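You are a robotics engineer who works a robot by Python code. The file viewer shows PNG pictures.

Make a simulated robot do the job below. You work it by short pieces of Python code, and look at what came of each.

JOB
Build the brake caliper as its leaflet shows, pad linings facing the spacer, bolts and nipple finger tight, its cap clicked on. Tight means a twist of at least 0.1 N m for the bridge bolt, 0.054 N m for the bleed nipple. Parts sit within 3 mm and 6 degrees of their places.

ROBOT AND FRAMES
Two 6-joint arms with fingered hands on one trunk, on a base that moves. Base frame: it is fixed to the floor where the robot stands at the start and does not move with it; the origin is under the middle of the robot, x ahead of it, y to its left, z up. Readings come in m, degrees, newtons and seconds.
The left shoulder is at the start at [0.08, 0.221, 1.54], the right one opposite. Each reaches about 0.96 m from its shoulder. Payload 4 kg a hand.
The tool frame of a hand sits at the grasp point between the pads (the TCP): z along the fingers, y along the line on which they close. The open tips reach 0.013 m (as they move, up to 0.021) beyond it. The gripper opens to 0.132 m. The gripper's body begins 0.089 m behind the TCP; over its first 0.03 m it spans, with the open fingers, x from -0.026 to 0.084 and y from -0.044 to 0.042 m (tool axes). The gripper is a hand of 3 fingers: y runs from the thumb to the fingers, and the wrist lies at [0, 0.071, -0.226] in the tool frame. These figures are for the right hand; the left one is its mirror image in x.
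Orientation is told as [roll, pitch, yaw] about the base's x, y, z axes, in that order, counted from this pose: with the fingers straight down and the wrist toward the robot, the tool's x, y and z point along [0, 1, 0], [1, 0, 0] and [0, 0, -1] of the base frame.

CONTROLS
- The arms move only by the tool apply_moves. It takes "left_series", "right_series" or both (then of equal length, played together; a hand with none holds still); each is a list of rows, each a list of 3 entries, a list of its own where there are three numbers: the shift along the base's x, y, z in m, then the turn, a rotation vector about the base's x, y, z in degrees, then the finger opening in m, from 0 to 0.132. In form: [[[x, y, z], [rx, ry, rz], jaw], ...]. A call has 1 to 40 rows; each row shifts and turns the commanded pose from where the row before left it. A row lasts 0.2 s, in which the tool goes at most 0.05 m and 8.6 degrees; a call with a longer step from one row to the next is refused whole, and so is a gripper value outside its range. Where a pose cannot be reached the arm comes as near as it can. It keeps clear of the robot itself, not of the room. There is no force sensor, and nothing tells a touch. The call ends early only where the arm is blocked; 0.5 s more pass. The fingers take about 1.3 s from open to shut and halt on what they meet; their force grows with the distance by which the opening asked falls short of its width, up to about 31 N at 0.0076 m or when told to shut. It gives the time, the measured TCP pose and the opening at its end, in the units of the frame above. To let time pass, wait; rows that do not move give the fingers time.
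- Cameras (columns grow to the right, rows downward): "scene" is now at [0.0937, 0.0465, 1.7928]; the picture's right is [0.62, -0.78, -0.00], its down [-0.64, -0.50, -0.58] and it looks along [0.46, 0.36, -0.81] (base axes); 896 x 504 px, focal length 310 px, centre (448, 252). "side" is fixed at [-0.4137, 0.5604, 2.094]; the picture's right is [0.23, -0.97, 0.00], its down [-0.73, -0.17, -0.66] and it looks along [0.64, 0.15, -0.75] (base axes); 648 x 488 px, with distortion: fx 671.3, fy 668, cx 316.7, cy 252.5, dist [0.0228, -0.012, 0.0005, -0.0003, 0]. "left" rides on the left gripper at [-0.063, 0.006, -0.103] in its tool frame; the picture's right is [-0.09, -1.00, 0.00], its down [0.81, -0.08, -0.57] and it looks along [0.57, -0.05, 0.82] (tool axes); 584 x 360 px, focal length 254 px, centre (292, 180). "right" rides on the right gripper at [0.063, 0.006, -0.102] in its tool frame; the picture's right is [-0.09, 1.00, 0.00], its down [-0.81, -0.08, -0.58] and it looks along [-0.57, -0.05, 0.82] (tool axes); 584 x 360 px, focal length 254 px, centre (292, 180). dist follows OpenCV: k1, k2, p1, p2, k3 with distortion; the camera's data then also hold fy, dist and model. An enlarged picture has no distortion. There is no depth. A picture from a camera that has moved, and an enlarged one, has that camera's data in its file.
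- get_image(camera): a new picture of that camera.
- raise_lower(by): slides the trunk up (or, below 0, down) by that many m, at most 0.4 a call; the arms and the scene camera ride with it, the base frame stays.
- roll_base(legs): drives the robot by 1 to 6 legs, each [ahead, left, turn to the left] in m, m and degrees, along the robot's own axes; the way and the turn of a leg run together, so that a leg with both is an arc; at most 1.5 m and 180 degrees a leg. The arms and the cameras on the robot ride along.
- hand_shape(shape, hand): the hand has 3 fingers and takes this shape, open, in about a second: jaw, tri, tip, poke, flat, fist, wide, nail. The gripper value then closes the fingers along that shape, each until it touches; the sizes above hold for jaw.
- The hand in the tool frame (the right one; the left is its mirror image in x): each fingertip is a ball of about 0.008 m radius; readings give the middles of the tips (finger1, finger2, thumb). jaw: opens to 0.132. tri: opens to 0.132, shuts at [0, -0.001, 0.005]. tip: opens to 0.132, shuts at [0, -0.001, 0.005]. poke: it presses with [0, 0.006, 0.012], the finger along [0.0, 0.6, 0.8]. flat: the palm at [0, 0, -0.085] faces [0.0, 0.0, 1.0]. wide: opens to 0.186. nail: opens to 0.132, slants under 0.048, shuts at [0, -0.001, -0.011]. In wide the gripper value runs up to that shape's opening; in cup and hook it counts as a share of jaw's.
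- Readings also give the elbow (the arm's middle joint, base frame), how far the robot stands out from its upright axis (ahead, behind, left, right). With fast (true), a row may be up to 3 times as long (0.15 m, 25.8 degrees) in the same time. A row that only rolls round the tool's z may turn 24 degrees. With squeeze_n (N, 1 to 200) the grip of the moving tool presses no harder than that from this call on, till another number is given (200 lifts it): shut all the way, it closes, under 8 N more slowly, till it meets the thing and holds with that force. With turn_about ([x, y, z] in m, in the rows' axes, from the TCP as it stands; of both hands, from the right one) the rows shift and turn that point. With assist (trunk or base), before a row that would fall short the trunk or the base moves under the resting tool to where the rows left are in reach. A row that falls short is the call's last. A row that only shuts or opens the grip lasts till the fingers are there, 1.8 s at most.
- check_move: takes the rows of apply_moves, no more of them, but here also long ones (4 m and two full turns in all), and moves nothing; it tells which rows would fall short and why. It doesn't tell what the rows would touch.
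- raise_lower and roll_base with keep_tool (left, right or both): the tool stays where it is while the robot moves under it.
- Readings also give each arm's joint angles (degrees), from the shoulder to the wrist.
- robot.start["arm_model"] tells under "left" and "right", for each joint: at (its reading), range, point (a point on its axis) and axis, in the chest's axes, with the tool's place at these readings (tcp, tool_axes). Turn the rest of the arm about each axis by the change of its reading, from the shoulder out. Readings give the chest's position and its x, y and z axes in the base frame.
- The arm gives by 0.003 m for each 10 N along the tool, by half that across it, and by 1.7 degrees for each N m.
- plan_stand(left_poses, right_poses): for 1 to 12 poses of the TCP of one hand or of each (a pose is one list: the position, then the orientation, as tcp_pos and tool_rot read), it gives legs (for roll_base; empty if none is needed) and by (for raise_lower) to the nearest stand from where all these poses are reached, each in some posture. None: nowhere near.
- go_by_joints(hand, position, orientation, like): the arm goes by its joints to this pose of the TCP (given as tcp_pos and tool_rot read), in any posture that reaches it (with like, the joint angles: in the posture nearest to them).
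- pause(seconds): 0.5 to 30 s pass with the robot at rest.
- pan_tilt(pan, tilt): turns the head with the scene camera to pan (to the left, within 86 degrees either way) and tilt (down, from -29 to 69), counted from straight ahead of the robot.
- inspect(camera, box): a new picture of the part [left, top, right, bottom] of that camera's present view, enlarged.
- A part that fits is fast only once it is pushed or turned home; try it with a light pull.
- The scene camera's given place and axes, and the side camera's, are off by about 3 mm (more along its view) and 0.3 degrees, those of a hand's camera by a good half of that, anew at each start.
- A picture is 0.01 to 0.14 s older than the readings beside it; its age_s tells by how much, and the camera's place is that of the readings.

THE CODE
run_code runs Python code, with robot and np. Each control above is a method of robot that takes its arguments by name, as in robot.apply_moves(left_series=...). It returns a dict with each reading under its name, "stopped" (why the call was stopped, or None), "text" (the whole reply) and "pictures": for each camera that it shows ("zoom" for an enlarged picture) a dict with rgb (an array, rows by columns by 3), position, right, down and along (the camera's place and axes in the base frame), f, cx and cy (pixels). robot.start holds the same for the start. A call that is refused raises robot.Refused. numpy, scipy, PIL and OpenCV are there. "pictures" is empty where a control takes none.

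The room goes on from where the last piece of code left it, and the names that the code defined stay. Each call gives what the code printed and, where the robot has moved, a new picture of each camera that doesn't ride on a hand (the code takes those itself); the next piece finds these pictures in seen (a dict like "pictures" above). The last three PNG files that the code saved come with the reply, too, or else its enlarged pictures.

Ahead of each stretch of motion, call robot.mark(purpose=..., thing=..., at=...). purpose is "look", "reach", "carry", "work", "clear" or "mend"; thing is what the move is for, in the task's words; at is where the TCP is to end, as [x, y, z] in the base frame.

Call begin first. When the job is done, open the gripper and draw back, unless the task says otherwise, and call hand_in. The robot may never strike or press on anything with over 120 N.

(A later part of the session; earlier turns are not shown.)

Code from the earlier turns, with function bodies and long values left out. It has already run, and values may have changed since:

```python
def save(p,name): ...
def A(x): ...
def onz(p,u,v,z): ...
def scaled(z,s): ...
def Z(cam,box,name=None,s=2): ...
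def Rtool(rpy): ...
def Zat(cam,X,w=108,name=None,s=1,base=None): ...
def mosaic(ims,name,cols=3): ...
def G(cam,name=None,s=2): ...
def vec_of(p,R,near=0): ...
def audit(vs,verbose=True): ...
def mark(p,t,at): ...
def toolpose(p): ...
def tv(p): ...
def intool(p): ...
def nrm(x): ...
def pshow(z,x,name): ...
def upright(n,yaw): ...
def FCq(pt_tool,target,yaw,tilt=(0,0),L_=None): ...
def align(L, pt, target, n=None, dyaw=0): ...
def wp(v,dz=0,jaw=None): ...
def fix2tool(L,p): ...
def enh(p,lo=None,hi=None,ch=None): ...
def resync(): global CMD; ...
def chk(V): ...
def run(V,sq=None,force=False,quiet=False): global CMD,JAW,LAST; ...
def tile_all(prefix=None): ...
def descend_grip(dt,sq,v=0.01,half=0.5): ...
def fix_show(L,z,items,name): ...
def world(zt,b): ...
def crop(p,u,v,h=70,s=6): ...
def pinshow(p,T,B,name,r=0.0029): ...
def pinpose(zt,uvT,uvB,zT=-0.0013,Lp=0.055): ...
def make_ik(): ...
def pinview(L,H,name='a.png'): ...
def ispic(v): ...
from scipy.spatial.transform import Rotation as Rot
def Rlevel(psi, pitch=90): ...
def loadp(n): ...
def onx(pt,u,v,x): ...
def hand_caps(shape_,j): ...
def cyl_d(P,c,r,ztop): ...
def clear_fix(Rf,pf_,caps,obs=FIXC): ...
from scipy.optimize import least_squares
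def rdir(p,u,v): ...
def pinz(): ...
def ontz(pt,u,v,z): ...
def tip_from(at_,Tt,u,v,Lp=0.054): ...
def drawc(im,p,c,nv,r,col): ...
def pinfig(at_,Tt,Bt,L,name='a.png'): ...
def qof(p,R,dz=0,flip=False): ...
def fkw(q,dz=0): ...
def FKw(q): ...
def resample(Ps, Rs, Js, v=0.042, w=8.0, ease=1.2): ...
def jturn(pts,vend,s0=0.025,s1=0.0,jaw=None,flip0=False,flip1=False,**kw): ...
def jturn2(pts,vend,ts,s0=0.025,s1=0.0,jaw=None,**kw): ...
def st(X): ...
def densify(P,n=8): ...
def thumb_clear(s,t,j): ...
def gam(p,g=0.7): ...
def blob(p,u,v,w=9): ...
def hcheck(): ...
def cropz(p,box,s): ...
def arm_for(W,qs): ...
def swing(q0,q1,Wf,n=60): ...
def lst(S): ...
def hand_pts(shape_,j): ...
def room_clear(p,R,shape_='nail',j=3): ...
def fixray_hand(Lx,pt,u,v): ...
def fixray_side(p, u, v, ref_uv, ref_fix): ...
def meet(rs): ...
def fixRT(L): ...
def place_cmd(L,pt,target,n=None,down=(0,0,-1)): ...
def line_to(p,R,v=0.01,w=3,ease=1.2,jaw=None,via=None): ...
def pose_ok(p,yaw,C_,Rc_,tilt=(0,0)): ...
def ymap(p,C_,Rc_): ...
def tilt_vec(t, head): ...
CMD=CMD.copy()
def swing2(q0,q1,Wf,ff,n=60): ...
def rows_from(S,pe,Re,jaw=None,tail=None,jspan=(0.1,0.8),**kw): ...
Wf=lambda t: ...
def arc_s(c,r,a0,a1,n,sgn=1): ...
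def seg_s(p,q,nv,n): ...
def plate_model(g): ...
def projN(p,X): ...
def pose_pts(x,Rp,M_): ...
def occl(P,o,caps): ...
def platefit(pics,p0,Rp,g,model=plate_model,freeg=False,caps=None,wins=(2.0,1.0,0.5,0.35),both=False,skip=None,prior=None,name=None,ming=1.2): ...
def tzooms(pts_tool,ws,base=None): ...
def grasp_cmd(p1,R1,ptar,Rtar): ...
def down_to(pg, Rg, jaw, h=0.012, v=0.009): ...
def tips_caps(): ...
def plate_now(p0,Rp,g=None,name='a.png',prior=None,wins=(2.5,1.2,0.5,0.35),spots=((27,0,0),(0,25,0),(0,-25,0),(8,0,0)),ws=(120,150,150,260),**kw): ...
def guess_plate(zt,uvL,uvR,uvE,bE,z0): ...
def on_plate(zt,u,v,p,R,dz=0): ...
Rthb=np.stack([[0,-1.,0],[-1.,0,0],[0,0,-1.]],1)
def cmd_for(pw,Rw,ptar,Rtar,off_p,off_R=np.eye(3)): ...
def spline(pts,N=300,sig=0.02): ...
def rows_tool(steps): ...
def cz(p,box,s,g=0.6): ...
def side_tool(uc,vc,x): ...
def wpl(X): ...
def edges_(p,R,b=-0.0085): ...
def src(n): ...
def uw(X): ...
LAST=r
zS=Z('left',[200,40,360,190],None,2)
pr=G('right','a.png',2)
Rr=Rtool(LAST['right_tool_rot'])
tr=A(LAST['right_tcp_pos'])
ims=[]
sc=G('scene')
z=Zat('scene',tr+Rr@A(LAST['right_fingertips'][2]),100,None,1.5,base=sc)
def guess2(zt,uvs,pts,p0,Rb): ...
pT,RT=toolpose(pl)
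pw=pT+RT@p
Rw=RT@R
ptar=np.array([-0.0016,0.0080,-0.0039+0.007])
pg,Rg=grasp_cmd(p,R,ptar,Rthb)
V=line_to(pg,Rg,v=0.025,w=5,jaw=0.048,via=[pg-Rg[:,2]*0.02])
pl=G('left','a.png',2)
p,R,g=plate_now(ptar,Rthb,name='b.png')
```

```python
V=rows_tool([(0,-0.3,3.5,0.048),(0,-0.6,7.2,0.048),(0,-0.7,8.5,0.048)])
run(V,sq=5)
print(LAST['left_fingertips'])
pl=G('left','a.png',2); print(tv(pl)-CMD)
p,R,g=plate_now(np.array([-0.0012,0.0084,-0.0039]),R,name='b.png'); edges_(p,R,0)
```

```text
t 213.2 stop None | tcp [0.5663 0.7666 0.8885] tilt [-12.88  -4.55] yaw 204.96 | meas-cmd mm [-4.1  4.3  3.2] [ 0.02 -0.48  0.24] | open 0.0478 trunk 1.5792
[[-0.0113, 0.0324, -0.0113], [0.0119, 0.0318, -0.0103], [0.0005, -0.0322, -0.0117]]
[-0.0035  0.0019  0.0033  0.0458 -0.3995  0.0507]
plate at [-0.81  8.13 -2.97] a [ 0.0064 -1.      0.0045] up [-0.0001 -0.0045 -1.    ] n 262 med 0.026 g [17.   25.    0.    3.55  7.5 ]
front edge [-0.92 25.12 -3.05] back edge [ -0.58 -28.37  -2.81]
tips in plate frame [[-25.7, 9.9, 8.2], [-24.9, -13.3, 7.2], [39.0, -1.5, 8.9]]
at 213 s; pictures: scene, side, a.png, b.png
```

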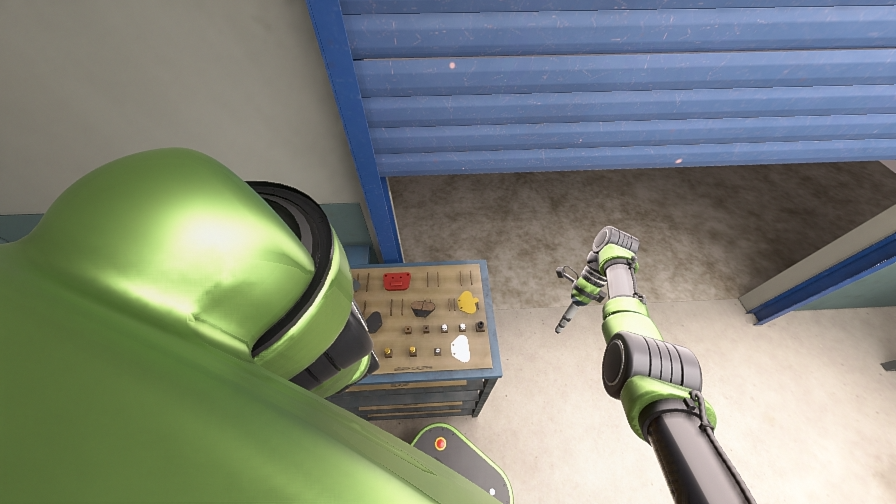

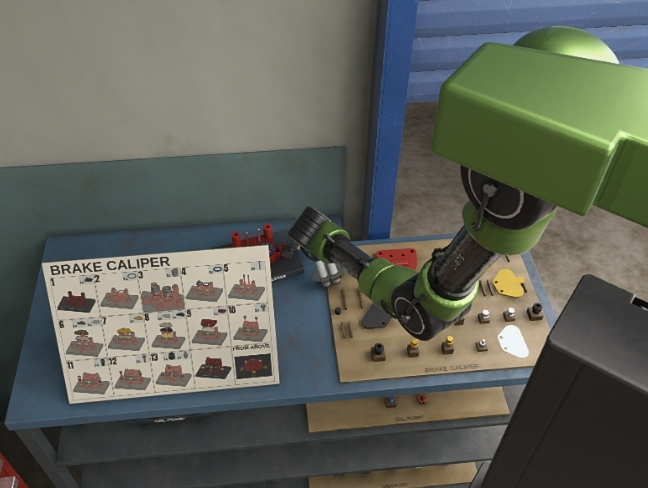

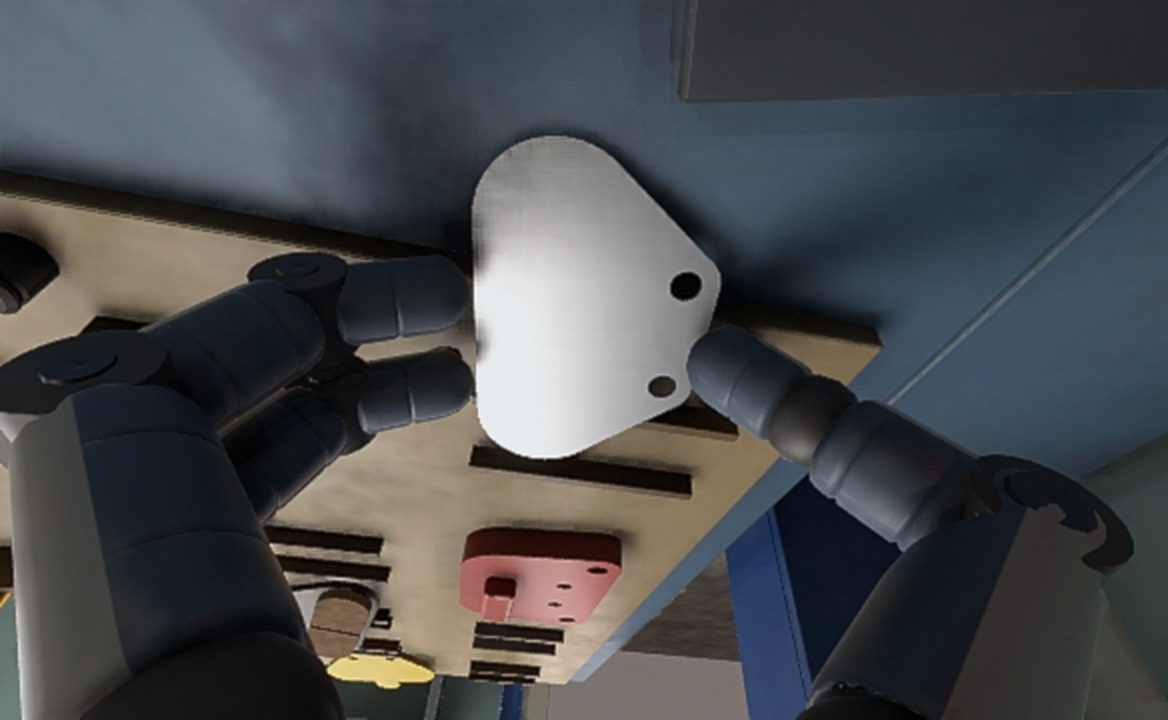

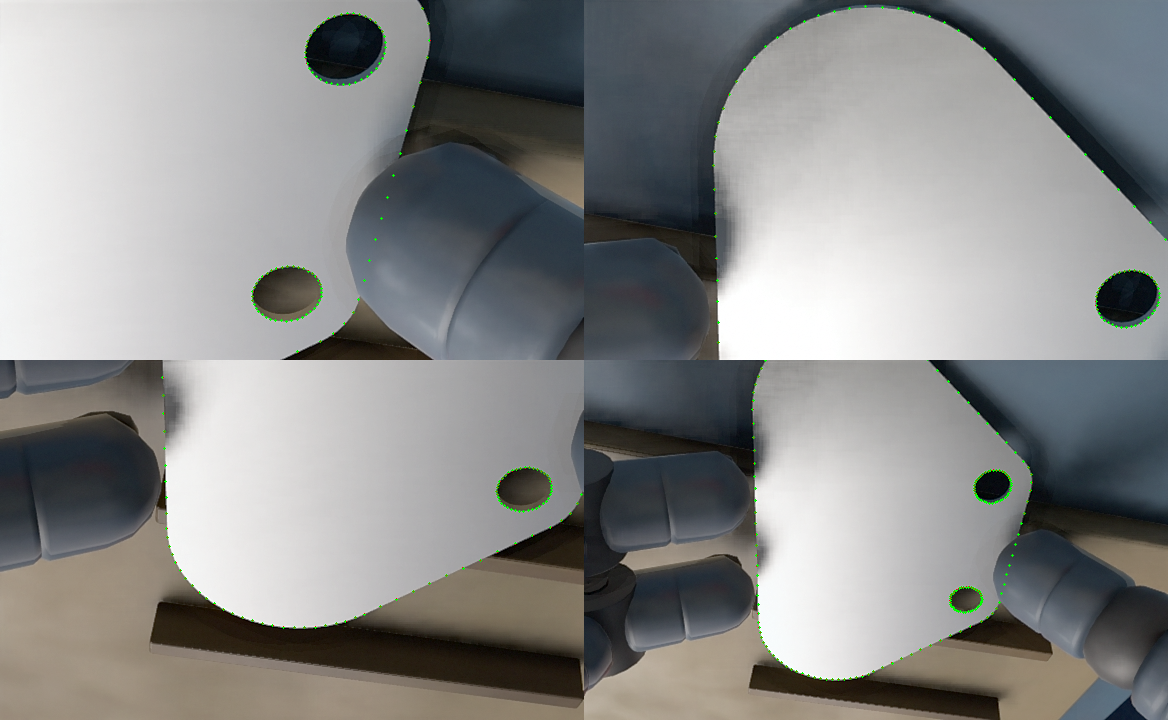

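```python
V=rows_tool([(0,0,1.2,0.048),(0,0,1.2,0.048),(0,0,1.2,0.044),(0,0,1.2,0.040),(0,0,1.2,0.034),(0,0,1.2,0.034)])
run(V,sq=5)
print(LAST['left_fingertips'])
pl=G('left','a.png',2); print(tv(pl)-CMD)
p,R,g=plate_now(np.array([-0.0008,0.008,-0.0039]),R,name='b.png'); edges_(p,R,0)
```

```text
t 214.9 stop None | tcp [0.5677 0.7636 0.8868] tilt [-12.86  -4.59] yaw 204.74 | meas-cmd mm [-2.8  1.6  2.7] [ 0.04 -0.52  0.03] | open 0.0406 trunk 1.5791
[[-0.0124, 0.0278, -0.0108], [0.0121, 0.0279, -0.0111], [0.0002, -0.0285, -0.0135]]
[-0.0018  0.002   0.0037  0.1224 -0.4782 -0.0308]
plate at [-1.64  8.25 -3.73] a [ 0.0044 -1.      0.0061] up [-0.0012 -0.0061 -1.    ] n 207 med 0.024 g [17.   25.    0.    3.55  7.5 ]
front edge [-1.72 25.25 -3.83] back edge [ -1.48 -28.25  -3.5 ]
tips in plate frame [[-20.9, 10.3, 7.0], [-20.9, -14.2, 7.2], [35.4, -2.1, 10.0]]
at 215 s; pictures: scene, side, a.png, b.png
```

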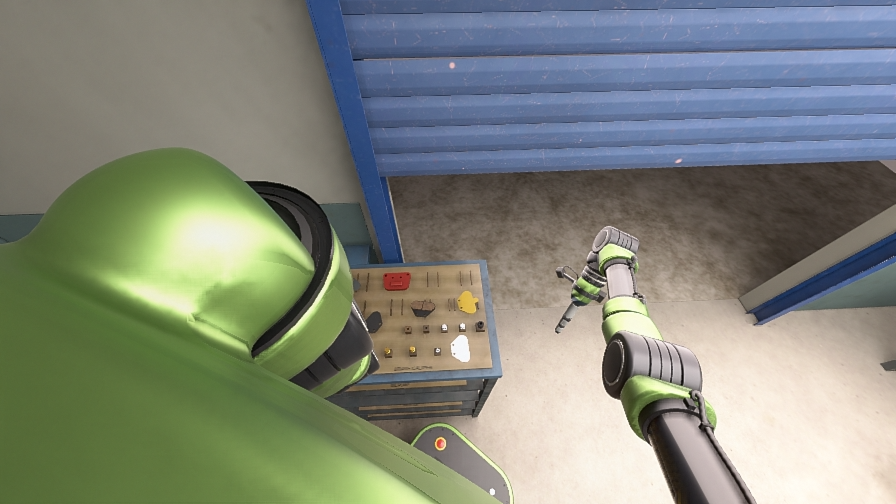

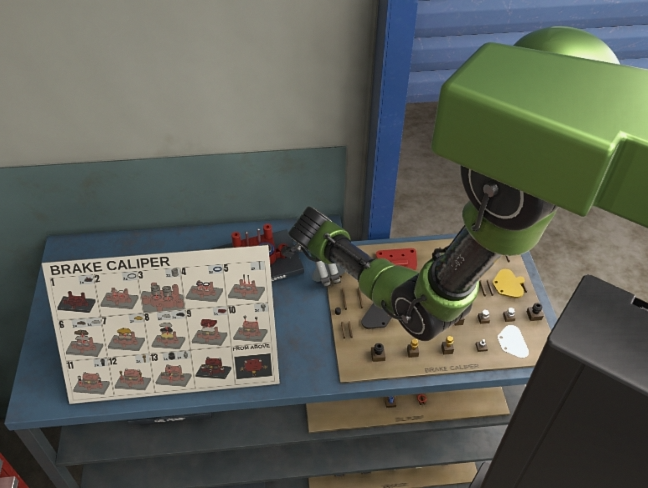

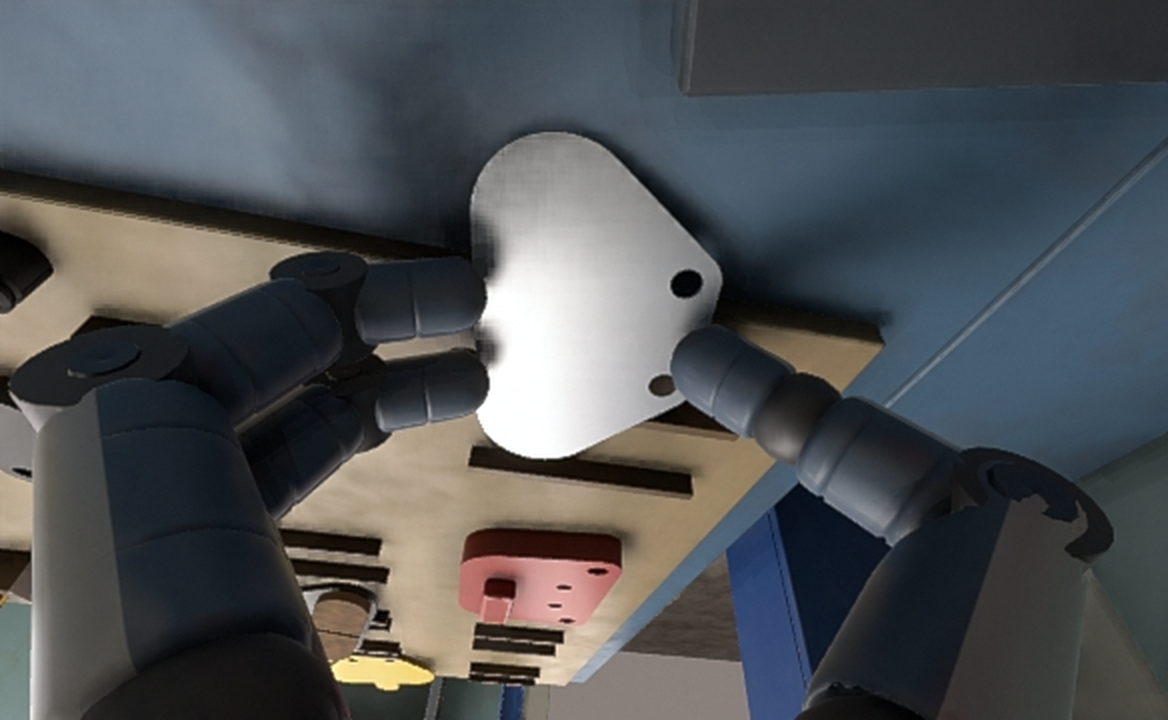

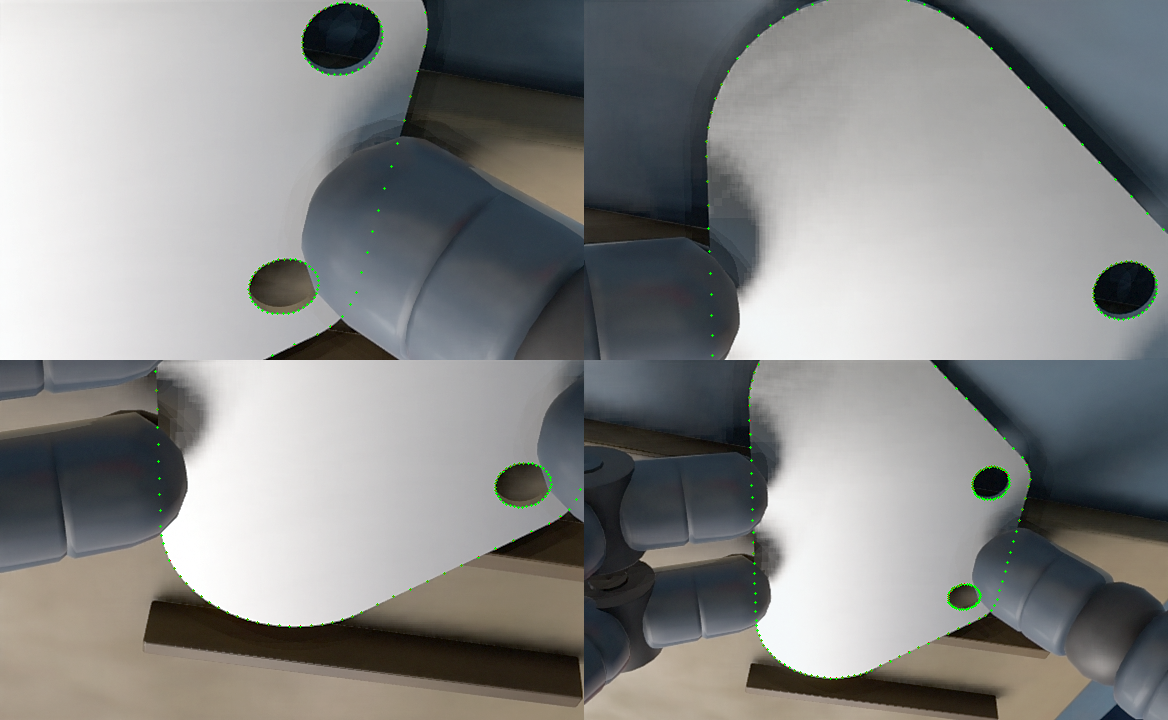

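```python
zT_on=intool(Z('left',[325,150,385,200],None,2))
V=rows_tool([(0,0,-0.8,0.034),(0,0,-2,0.034),(0,0,-4,0.034),(0,0,-7,0.034)])
run(V,sq=5)
print(LAST['left_fingertips'])
pl=G('left','a.png',2); print(tv(pl)-CMD)
p,R,g=plate_now(p,R,name='b.png'); edges_(p,R,0)
zT_up=intool(Z('left',[325,150,385,200],None,2))
mosaic([gam(z,0.6)['rgb'][::2,::2] for z in (zT_on,zT_up)],'c.png',2)
```

```text
t 216.3 stop None | tcp [0.5658 0.7651 0.8914] tilt [-13.08  -4.34] yaw 204.68 | meas-cmd mm [-4.2  1.5  0.5] [-0.18 -0.28 -0.03] | open 0.0369 trunk 1.5791
[[-0.0123, 0.0264, -0.0113], [0.0123, 0.0264, -0.0107], [0.0002, -0.0265, -0.0131]]
[-0.0043  0.0013  0.      0.0207 -0.2266  0.0529]
plate at [-4.35  7.08 -3.87] a [ 0.0381 -0.9975  0.059 ] up [-0.0808 -0.0619 -0.9948] n 131 med 0.045 g [17.   25.    0.    3.55  7.5 ]
front edge [-5.   24.04 -4.88] back edge [ -2.96 -29.33  -1.72]
tips in plate frame [[-21.3, 6.2, 6.7], [-20.3, -18.2, 4.1], [31.8, -4.6, 10.8]]
at 216 s; pictures: scene, side, a.png, b.png, c.png
```

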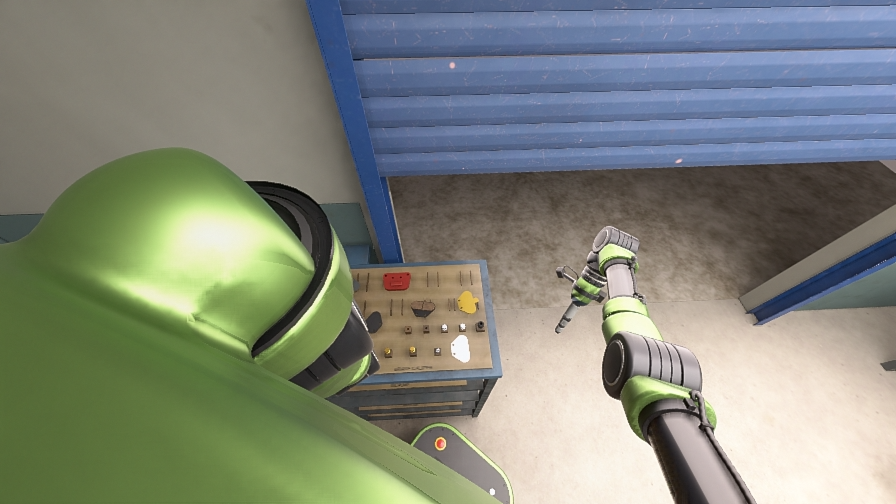

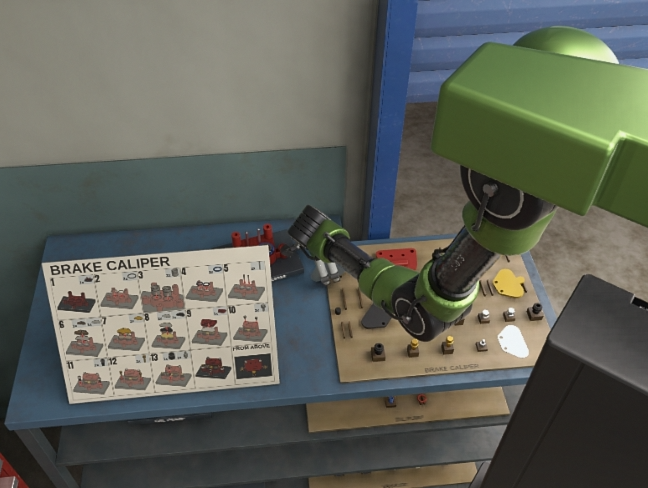

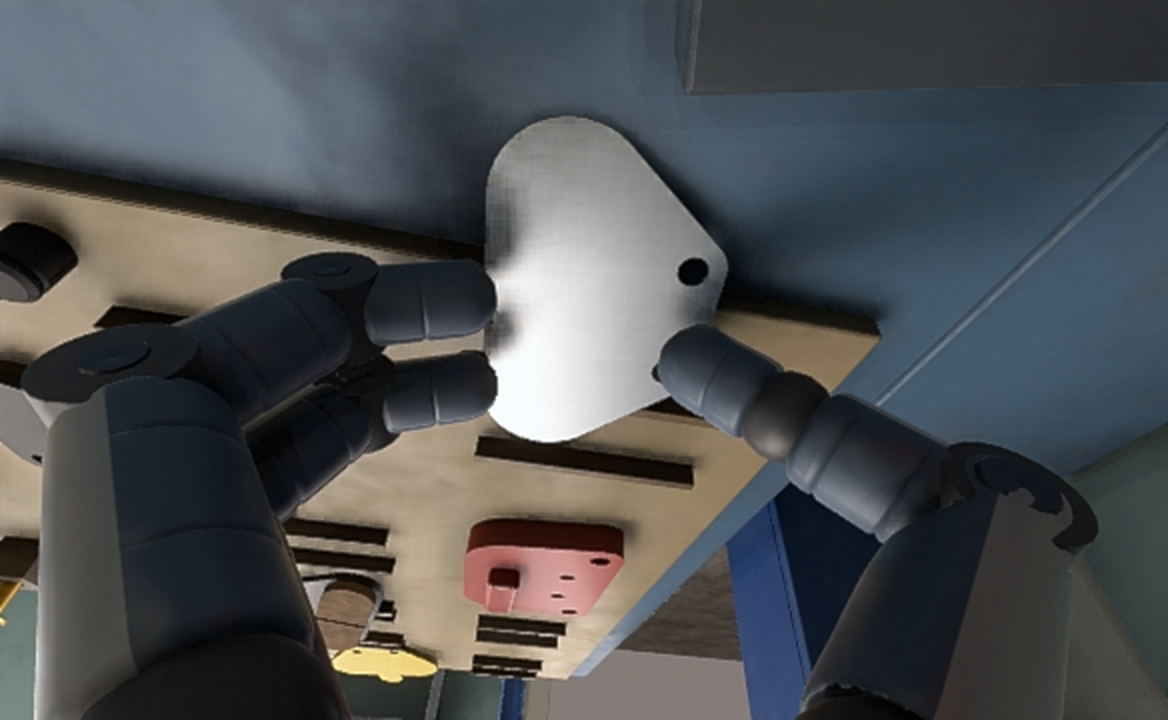

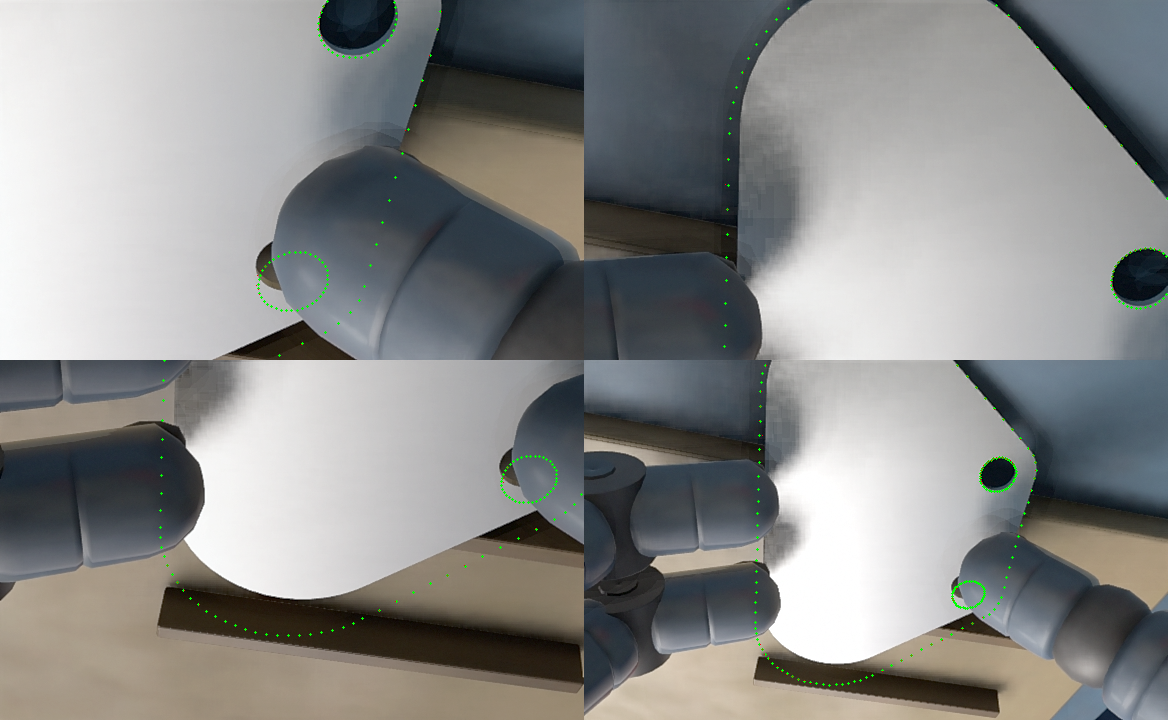

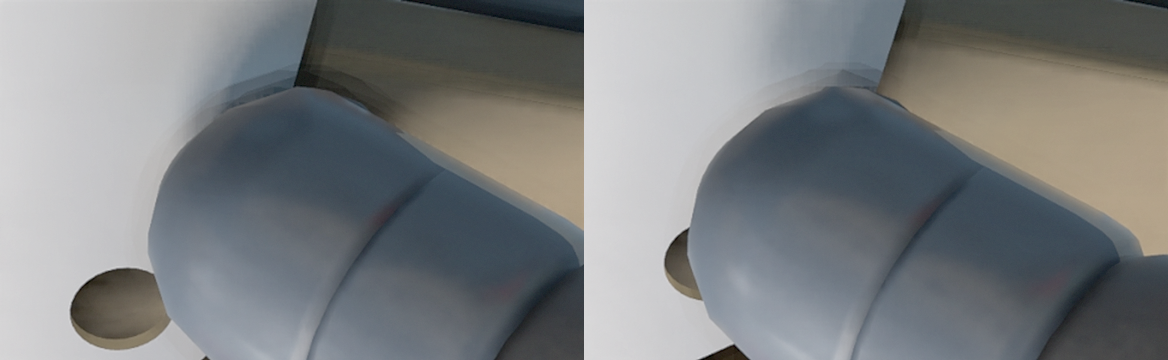

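```python
zz=intool(scaled(pl,2))
p,R=guess2(zz,[(693,271),(568,116),(548,442),(667,372)],[(29,14,0),(0,42,0),(0,-42,0),(29,-14,0)],[-0.004,0.006,-0.002],Rthb)
p,R,g=plate_now(p,R,name='b.png',wins=(3,2,1.2,0.5,0.35)); edges_(p,R,0)
pT,RT=toolpose(pl); pw=pT+RT@p; Rw=RT@R
for v in [(0,42,-1.2),(-17,12,-1.2),(-17,-12,-1.2),(36.5,0,-1.2),(-17,-25,-1.2),(25,-23,-1.2),(0,-42,-1.2)]: print(v,uw(pw+Rw@A(v)/1000))
```

```text
plate at [-3.68  6.74  0.75] a [ 0.0388 -0.9992  0.0006] up [ 0.0012 -0.0005 -1.    ] n 183 med 0.021 g [17.   25.    0.    3.55  7.5 ]
front edge [-4.34 23.72  0.74] back edge [ -2.27 -29.73   0.77]
tips in plate frame [[-21.3, 7.4, 12.0], [-20.3, -17.2, 11.5], [32.1, -3.0, 13.9]]
(0, 42, -1.2) [771.7 585.6 878.6]
(-17, 12, -1.2) [756.7 555.4 885.9]
(-17, -12, -1.2) [758.3 532.1 891.5]
(36.5, 0, -1.2) [810.9 547.2 887.8]
(-17, -25, -1.2) [759.2 519.5 894.5]
(25, -23, -1.2) [800.9 524.1 893.3]
(0, -42, -1.2) [777.2 504.1 898.2]
at 216 s; pictures: b.png
```

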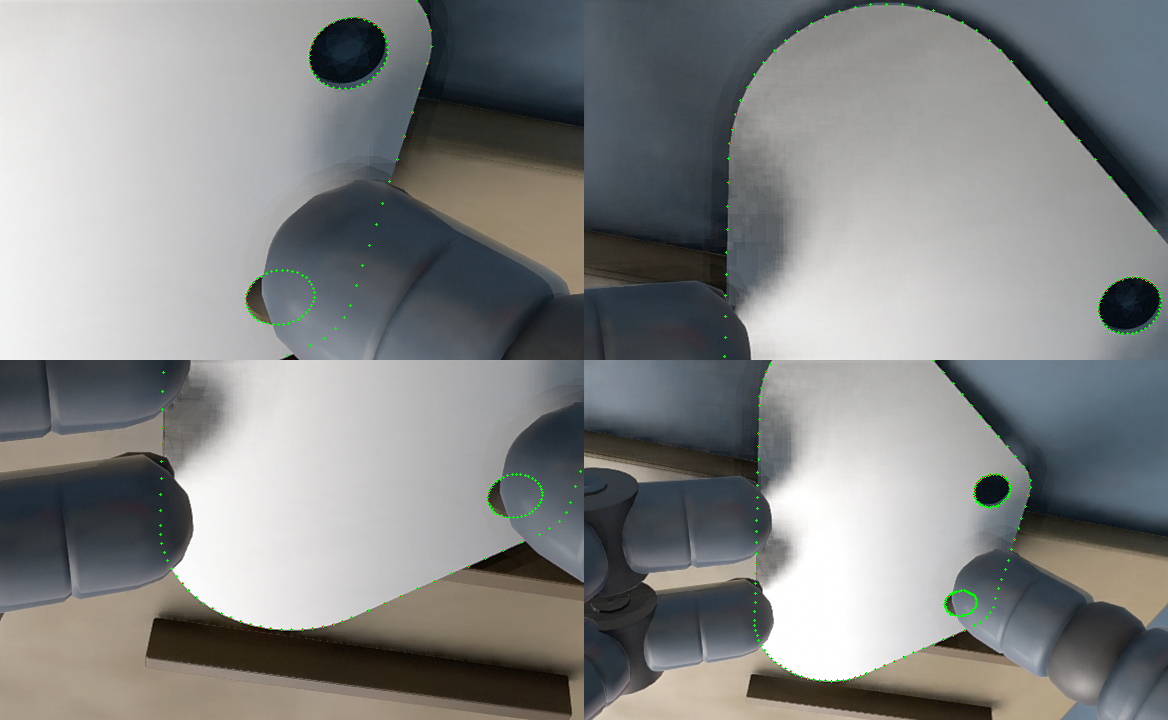

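```python
ptar=np.array([-0.0020,0.0080,-0.0055])
pg,Rg=grasp_cmd(p,R,ptar,Rthb)
v=vec_of(pg,Rg,204); mid=np.r_[pg-Rg[:,2]*0.0062,v[3:]]
V=np.array([np.r_[(CMD+mid)/2,0.048],np.r_[mid,0.048],np.r_[mid,0.048],np.r_[pg-Rg[:,2]*0.003,v[3:],0.048],np.r_[v,0.048],np.r_[v,0.048]])
mark('mend','shim',pg)
run(V,sq=8)
print(LAST['left_fingertips'])
pl=G('left','a.png',2); print(tv(pl)-CMD)
p,R,g=plate_now(ptar,Rthb,name='b.png'); edges_(p,R,0)
```

```text
t 217.9 stop None | tcp [0.5678 0.767  0.8874] tilt [-12.96  -4.23] yaw 202.32 | meas-cmd mm [-3.1  3.1  2.9] [-0.12 -0.22 -0.17] | open 0.0473 trunk 1.5792
[[-0.0118, 0.0319, -0.0113], [0.0116, 0.031, -0.0103], [-0.0001, -0.0323, -0.0124]]
[-0.0027  0.0007  0.0042 -0.2344 -0.1335 -0.2729]
plate at [-2.15  9.18 -2.98] a [-0.0035 -1.     -0.0003] up [ 0.0001  0.0003 -1.    ] n 244 med 0.022 g [17.   25.    0.    3.55  7.5 ]
front edge [-2.09 26.18 -2.98] back edge [ -2.28 -27.32  -2.99]
tips in plate frame [[-24.0, 9.3, 8.3], [-23.2, -14.1, 7.3], [40.2, -2.6, 9.4]]
at 218 s; pictures: scene, side, a.png, b.png
```

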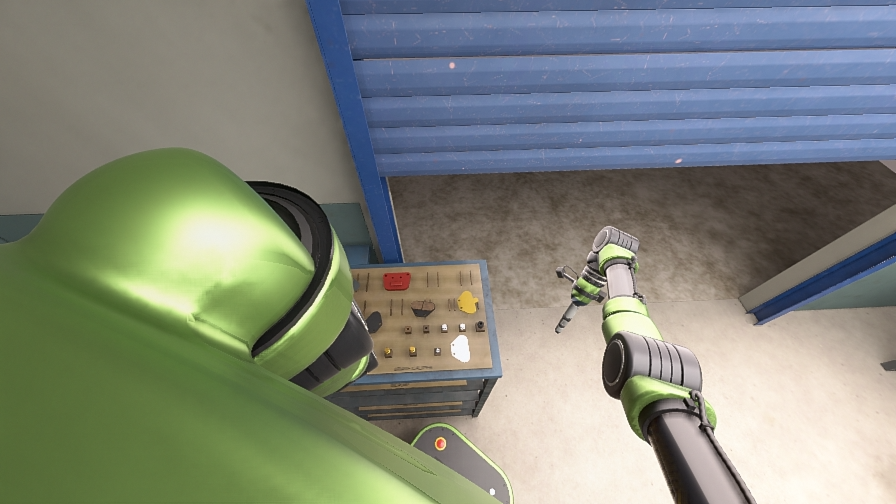

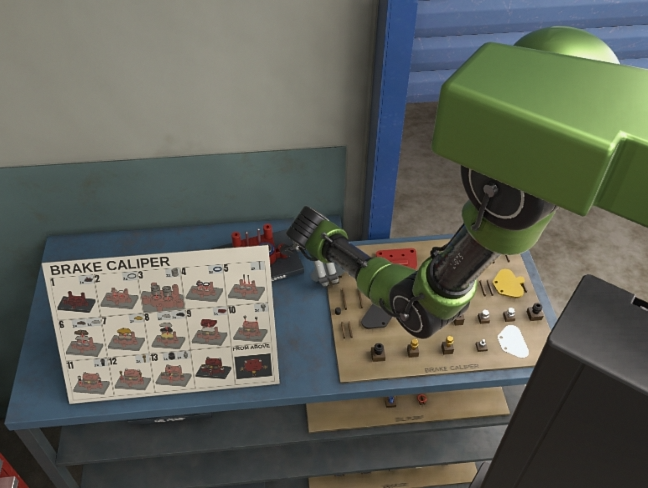

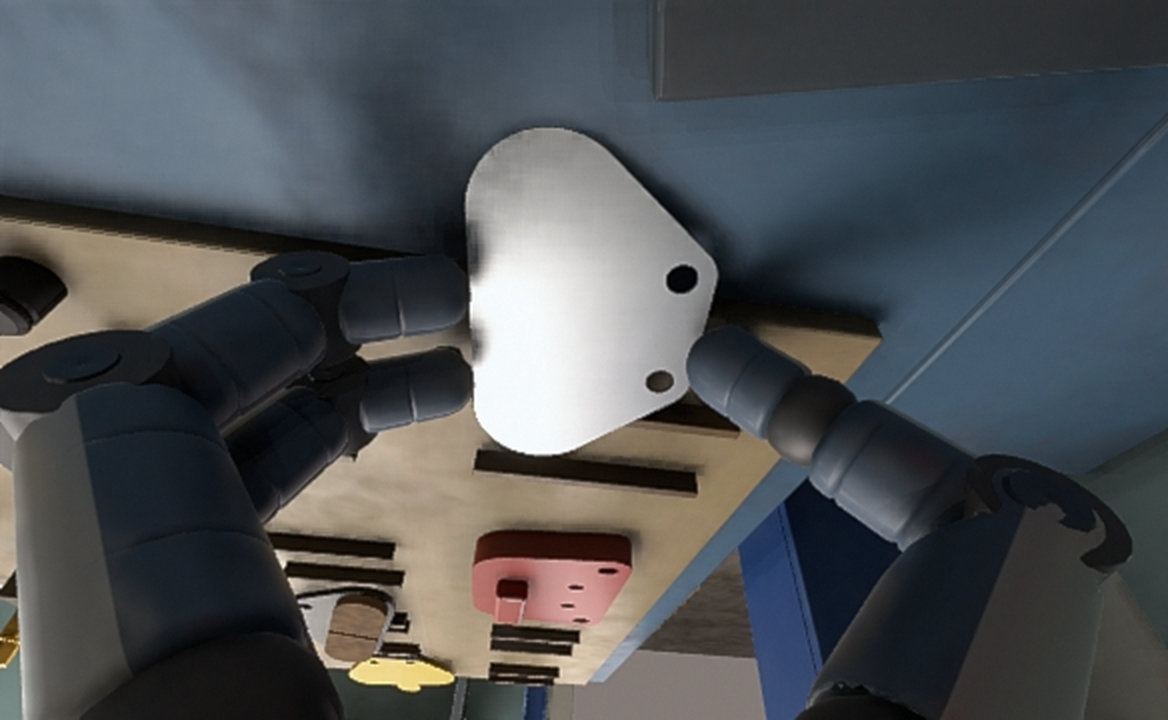

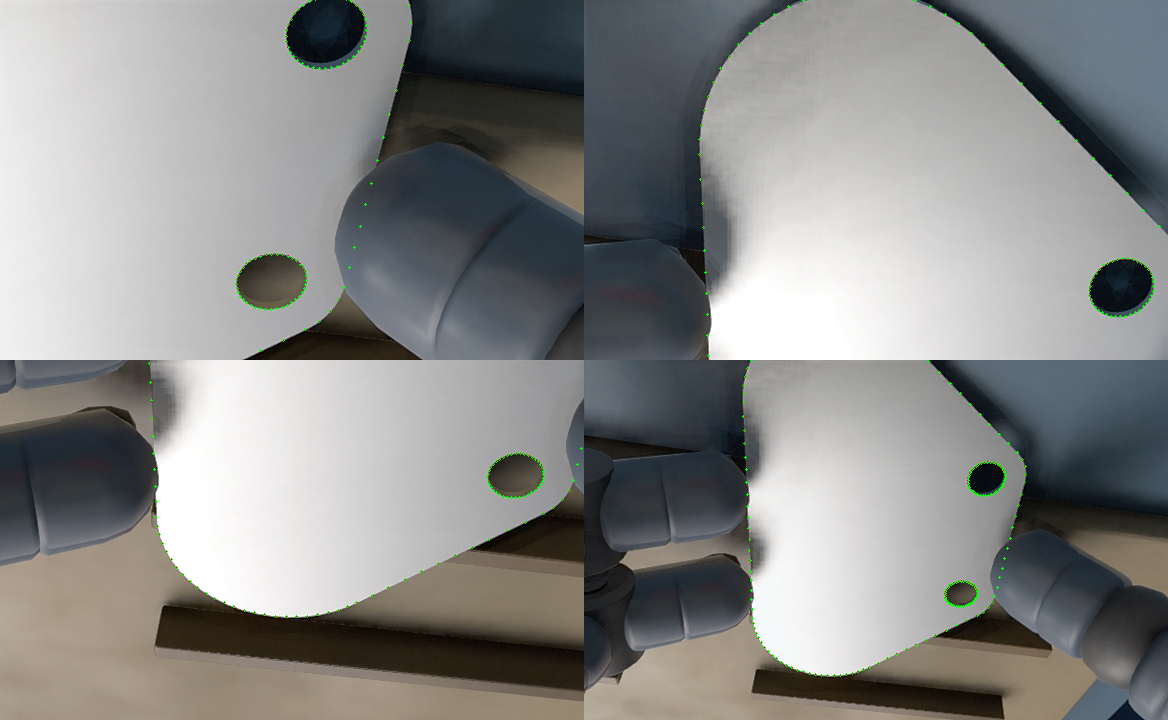

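```python
V=rows_tool([(0,1.8,-0.3,0.048),(0,3.5,-0.6,0.048),(0,3.5,-0.6,0.044),(0,3.5,-0.6,0.040),(0,3.5,-0.6,0.040)])
run(V,sq=8)
print(LAST['left_fingertips'])
pl=G('left','a.png',2); print(tv(pl)-CMD)
p,R,g=plate_now(np.array([-0.0021,0.007,-0.0035]),R,name='b.png',wins=(3,2,1.2,0.5,0.35)); edges_(p,R,0)
pT,RT=toolpose(pl); print(uw(pT+RT@p))
```

```text
t 220.1 stop None | tcp [0.5646 0.7638 0.8882] tilt [-12.9   -4.12] yaw 202.43 | meas-cmd mm [-3.1  1.1  3. ] [-0.06 -0.11 -0.06] | open 0.0391 trunk 1.5791
[[-0.0119, 0.0269, -0.0112], [0.0112, 0.0273, -0.0108], [0.0006, -0.0278, -0.0123]]
[-0.0023  0.002   0.0025 -0.0902 -0.0493 -0.0736]
plate at [-2.64  6.69 -3.89] a [ 0.003  -1.     -0.0024] up [-0.0007  0.0024 -1.    ] n 195 med 0.027 g [17.   25.    0.    3.55  7.5 ]
front edge [-2.69 23.69 -3.85] back edge [ -2.53 -29.81  -3.98]
tips in plate frame [[-21.5, 8.8, 7.4], [-21.9, -14.3, 6.9], [33.2, -3.5, 8.3]]
[774.3 545.4 890.9]
at 220 s; pictures: scene, side, a.png, b.png
```

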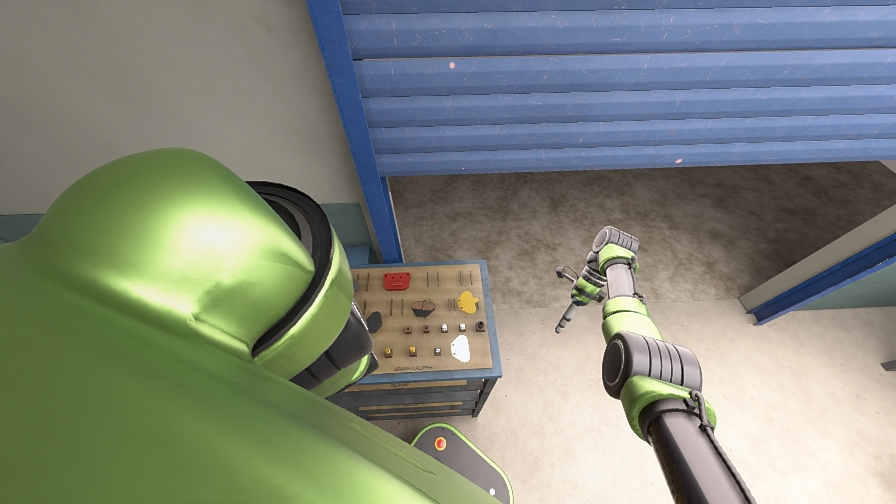

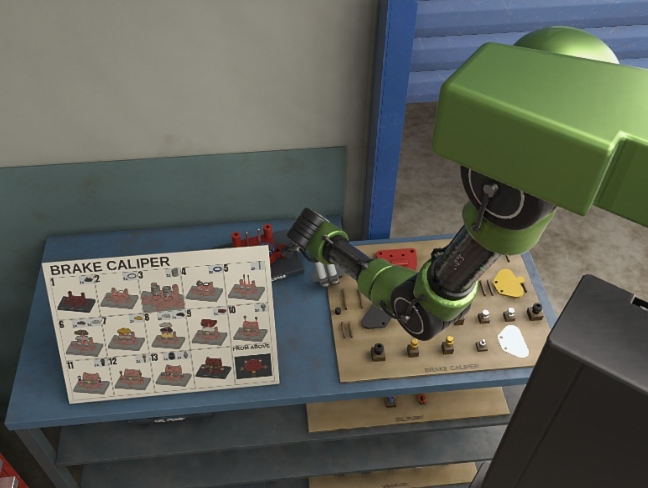

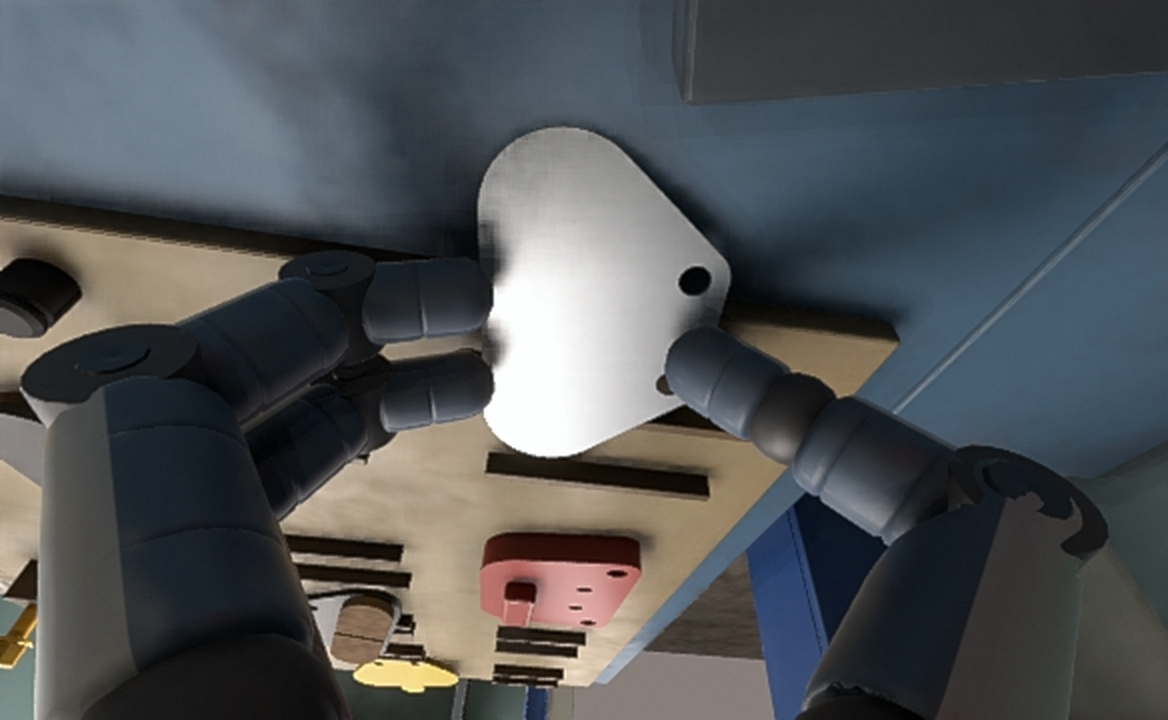

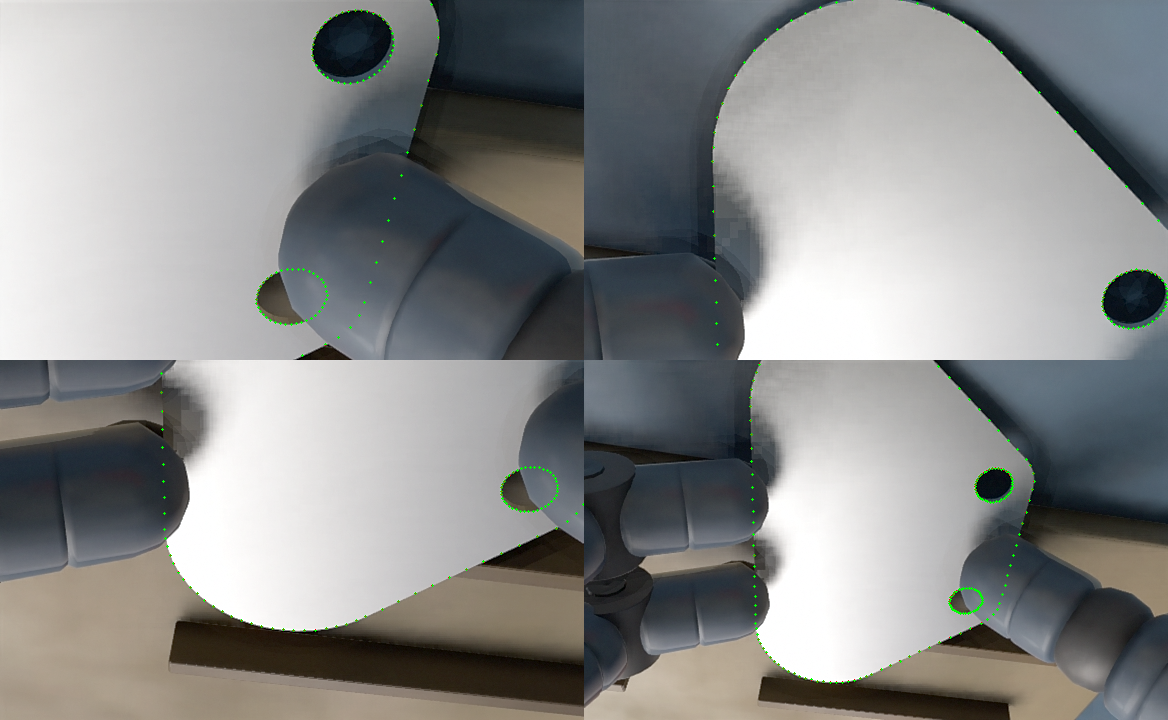

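```python
V=rows_tool([(-0.7,0.3,0,0.036),(-1.5,0.7,0,0.028),(-1.5,0.7,0,0.028),(-1.5,0.7,0,0.028)])
run(V,sq=8)
print(LAST['left_fingertips'])
pl=G('left','a.png',2); print(tv(pl)-CMD)
p,R,g=plate_now(p+[0.001,0,0],R,name='b.png',wins=(3,2,1.2,0.5,0.35)); edges_(p,R,0)
pT,RT=toolpose(pl); print(uw(pT+RT@p))
```

```text
t 221.1 stop None | tcp [0.5642 0.7666 0.8869] tilt [-12.9   -4.12] yaw 202.43 | meas-cmd mm [-2.3  2.8  2.1] [-0.06 -0.11 -0.06] | open 0.0361 trunk 1.5791
[[-0.0121, 0.0252, -0.0106], [0.0122, 0.0261, -0.0117], [0.0, -0.0255, -0.0128]]
[-0.0033  0.0006  0.0016 -0.187  -0.173  -0.0906]
plate at [-2.56  5.46 -4.04] a [ 0.0033 -1.      0.0025] up [ 0.0011 -0.0025 -1.    ] n 167 med 0.025 g [17.   25.    0.    3.55  7.5 ]
front edge [-2.61 22.46 -4.09] back edge [ -2.43 -31.04  -3.95]
tips in plate frame [[-21.1, 9.1, 6.5], [-21.9, -15.2, 7.6], [29.7, -2.8, 8.8]]
[773.3 545.9 889.8]
at 221 s; pictures: scene, side, a.png, b.png
```

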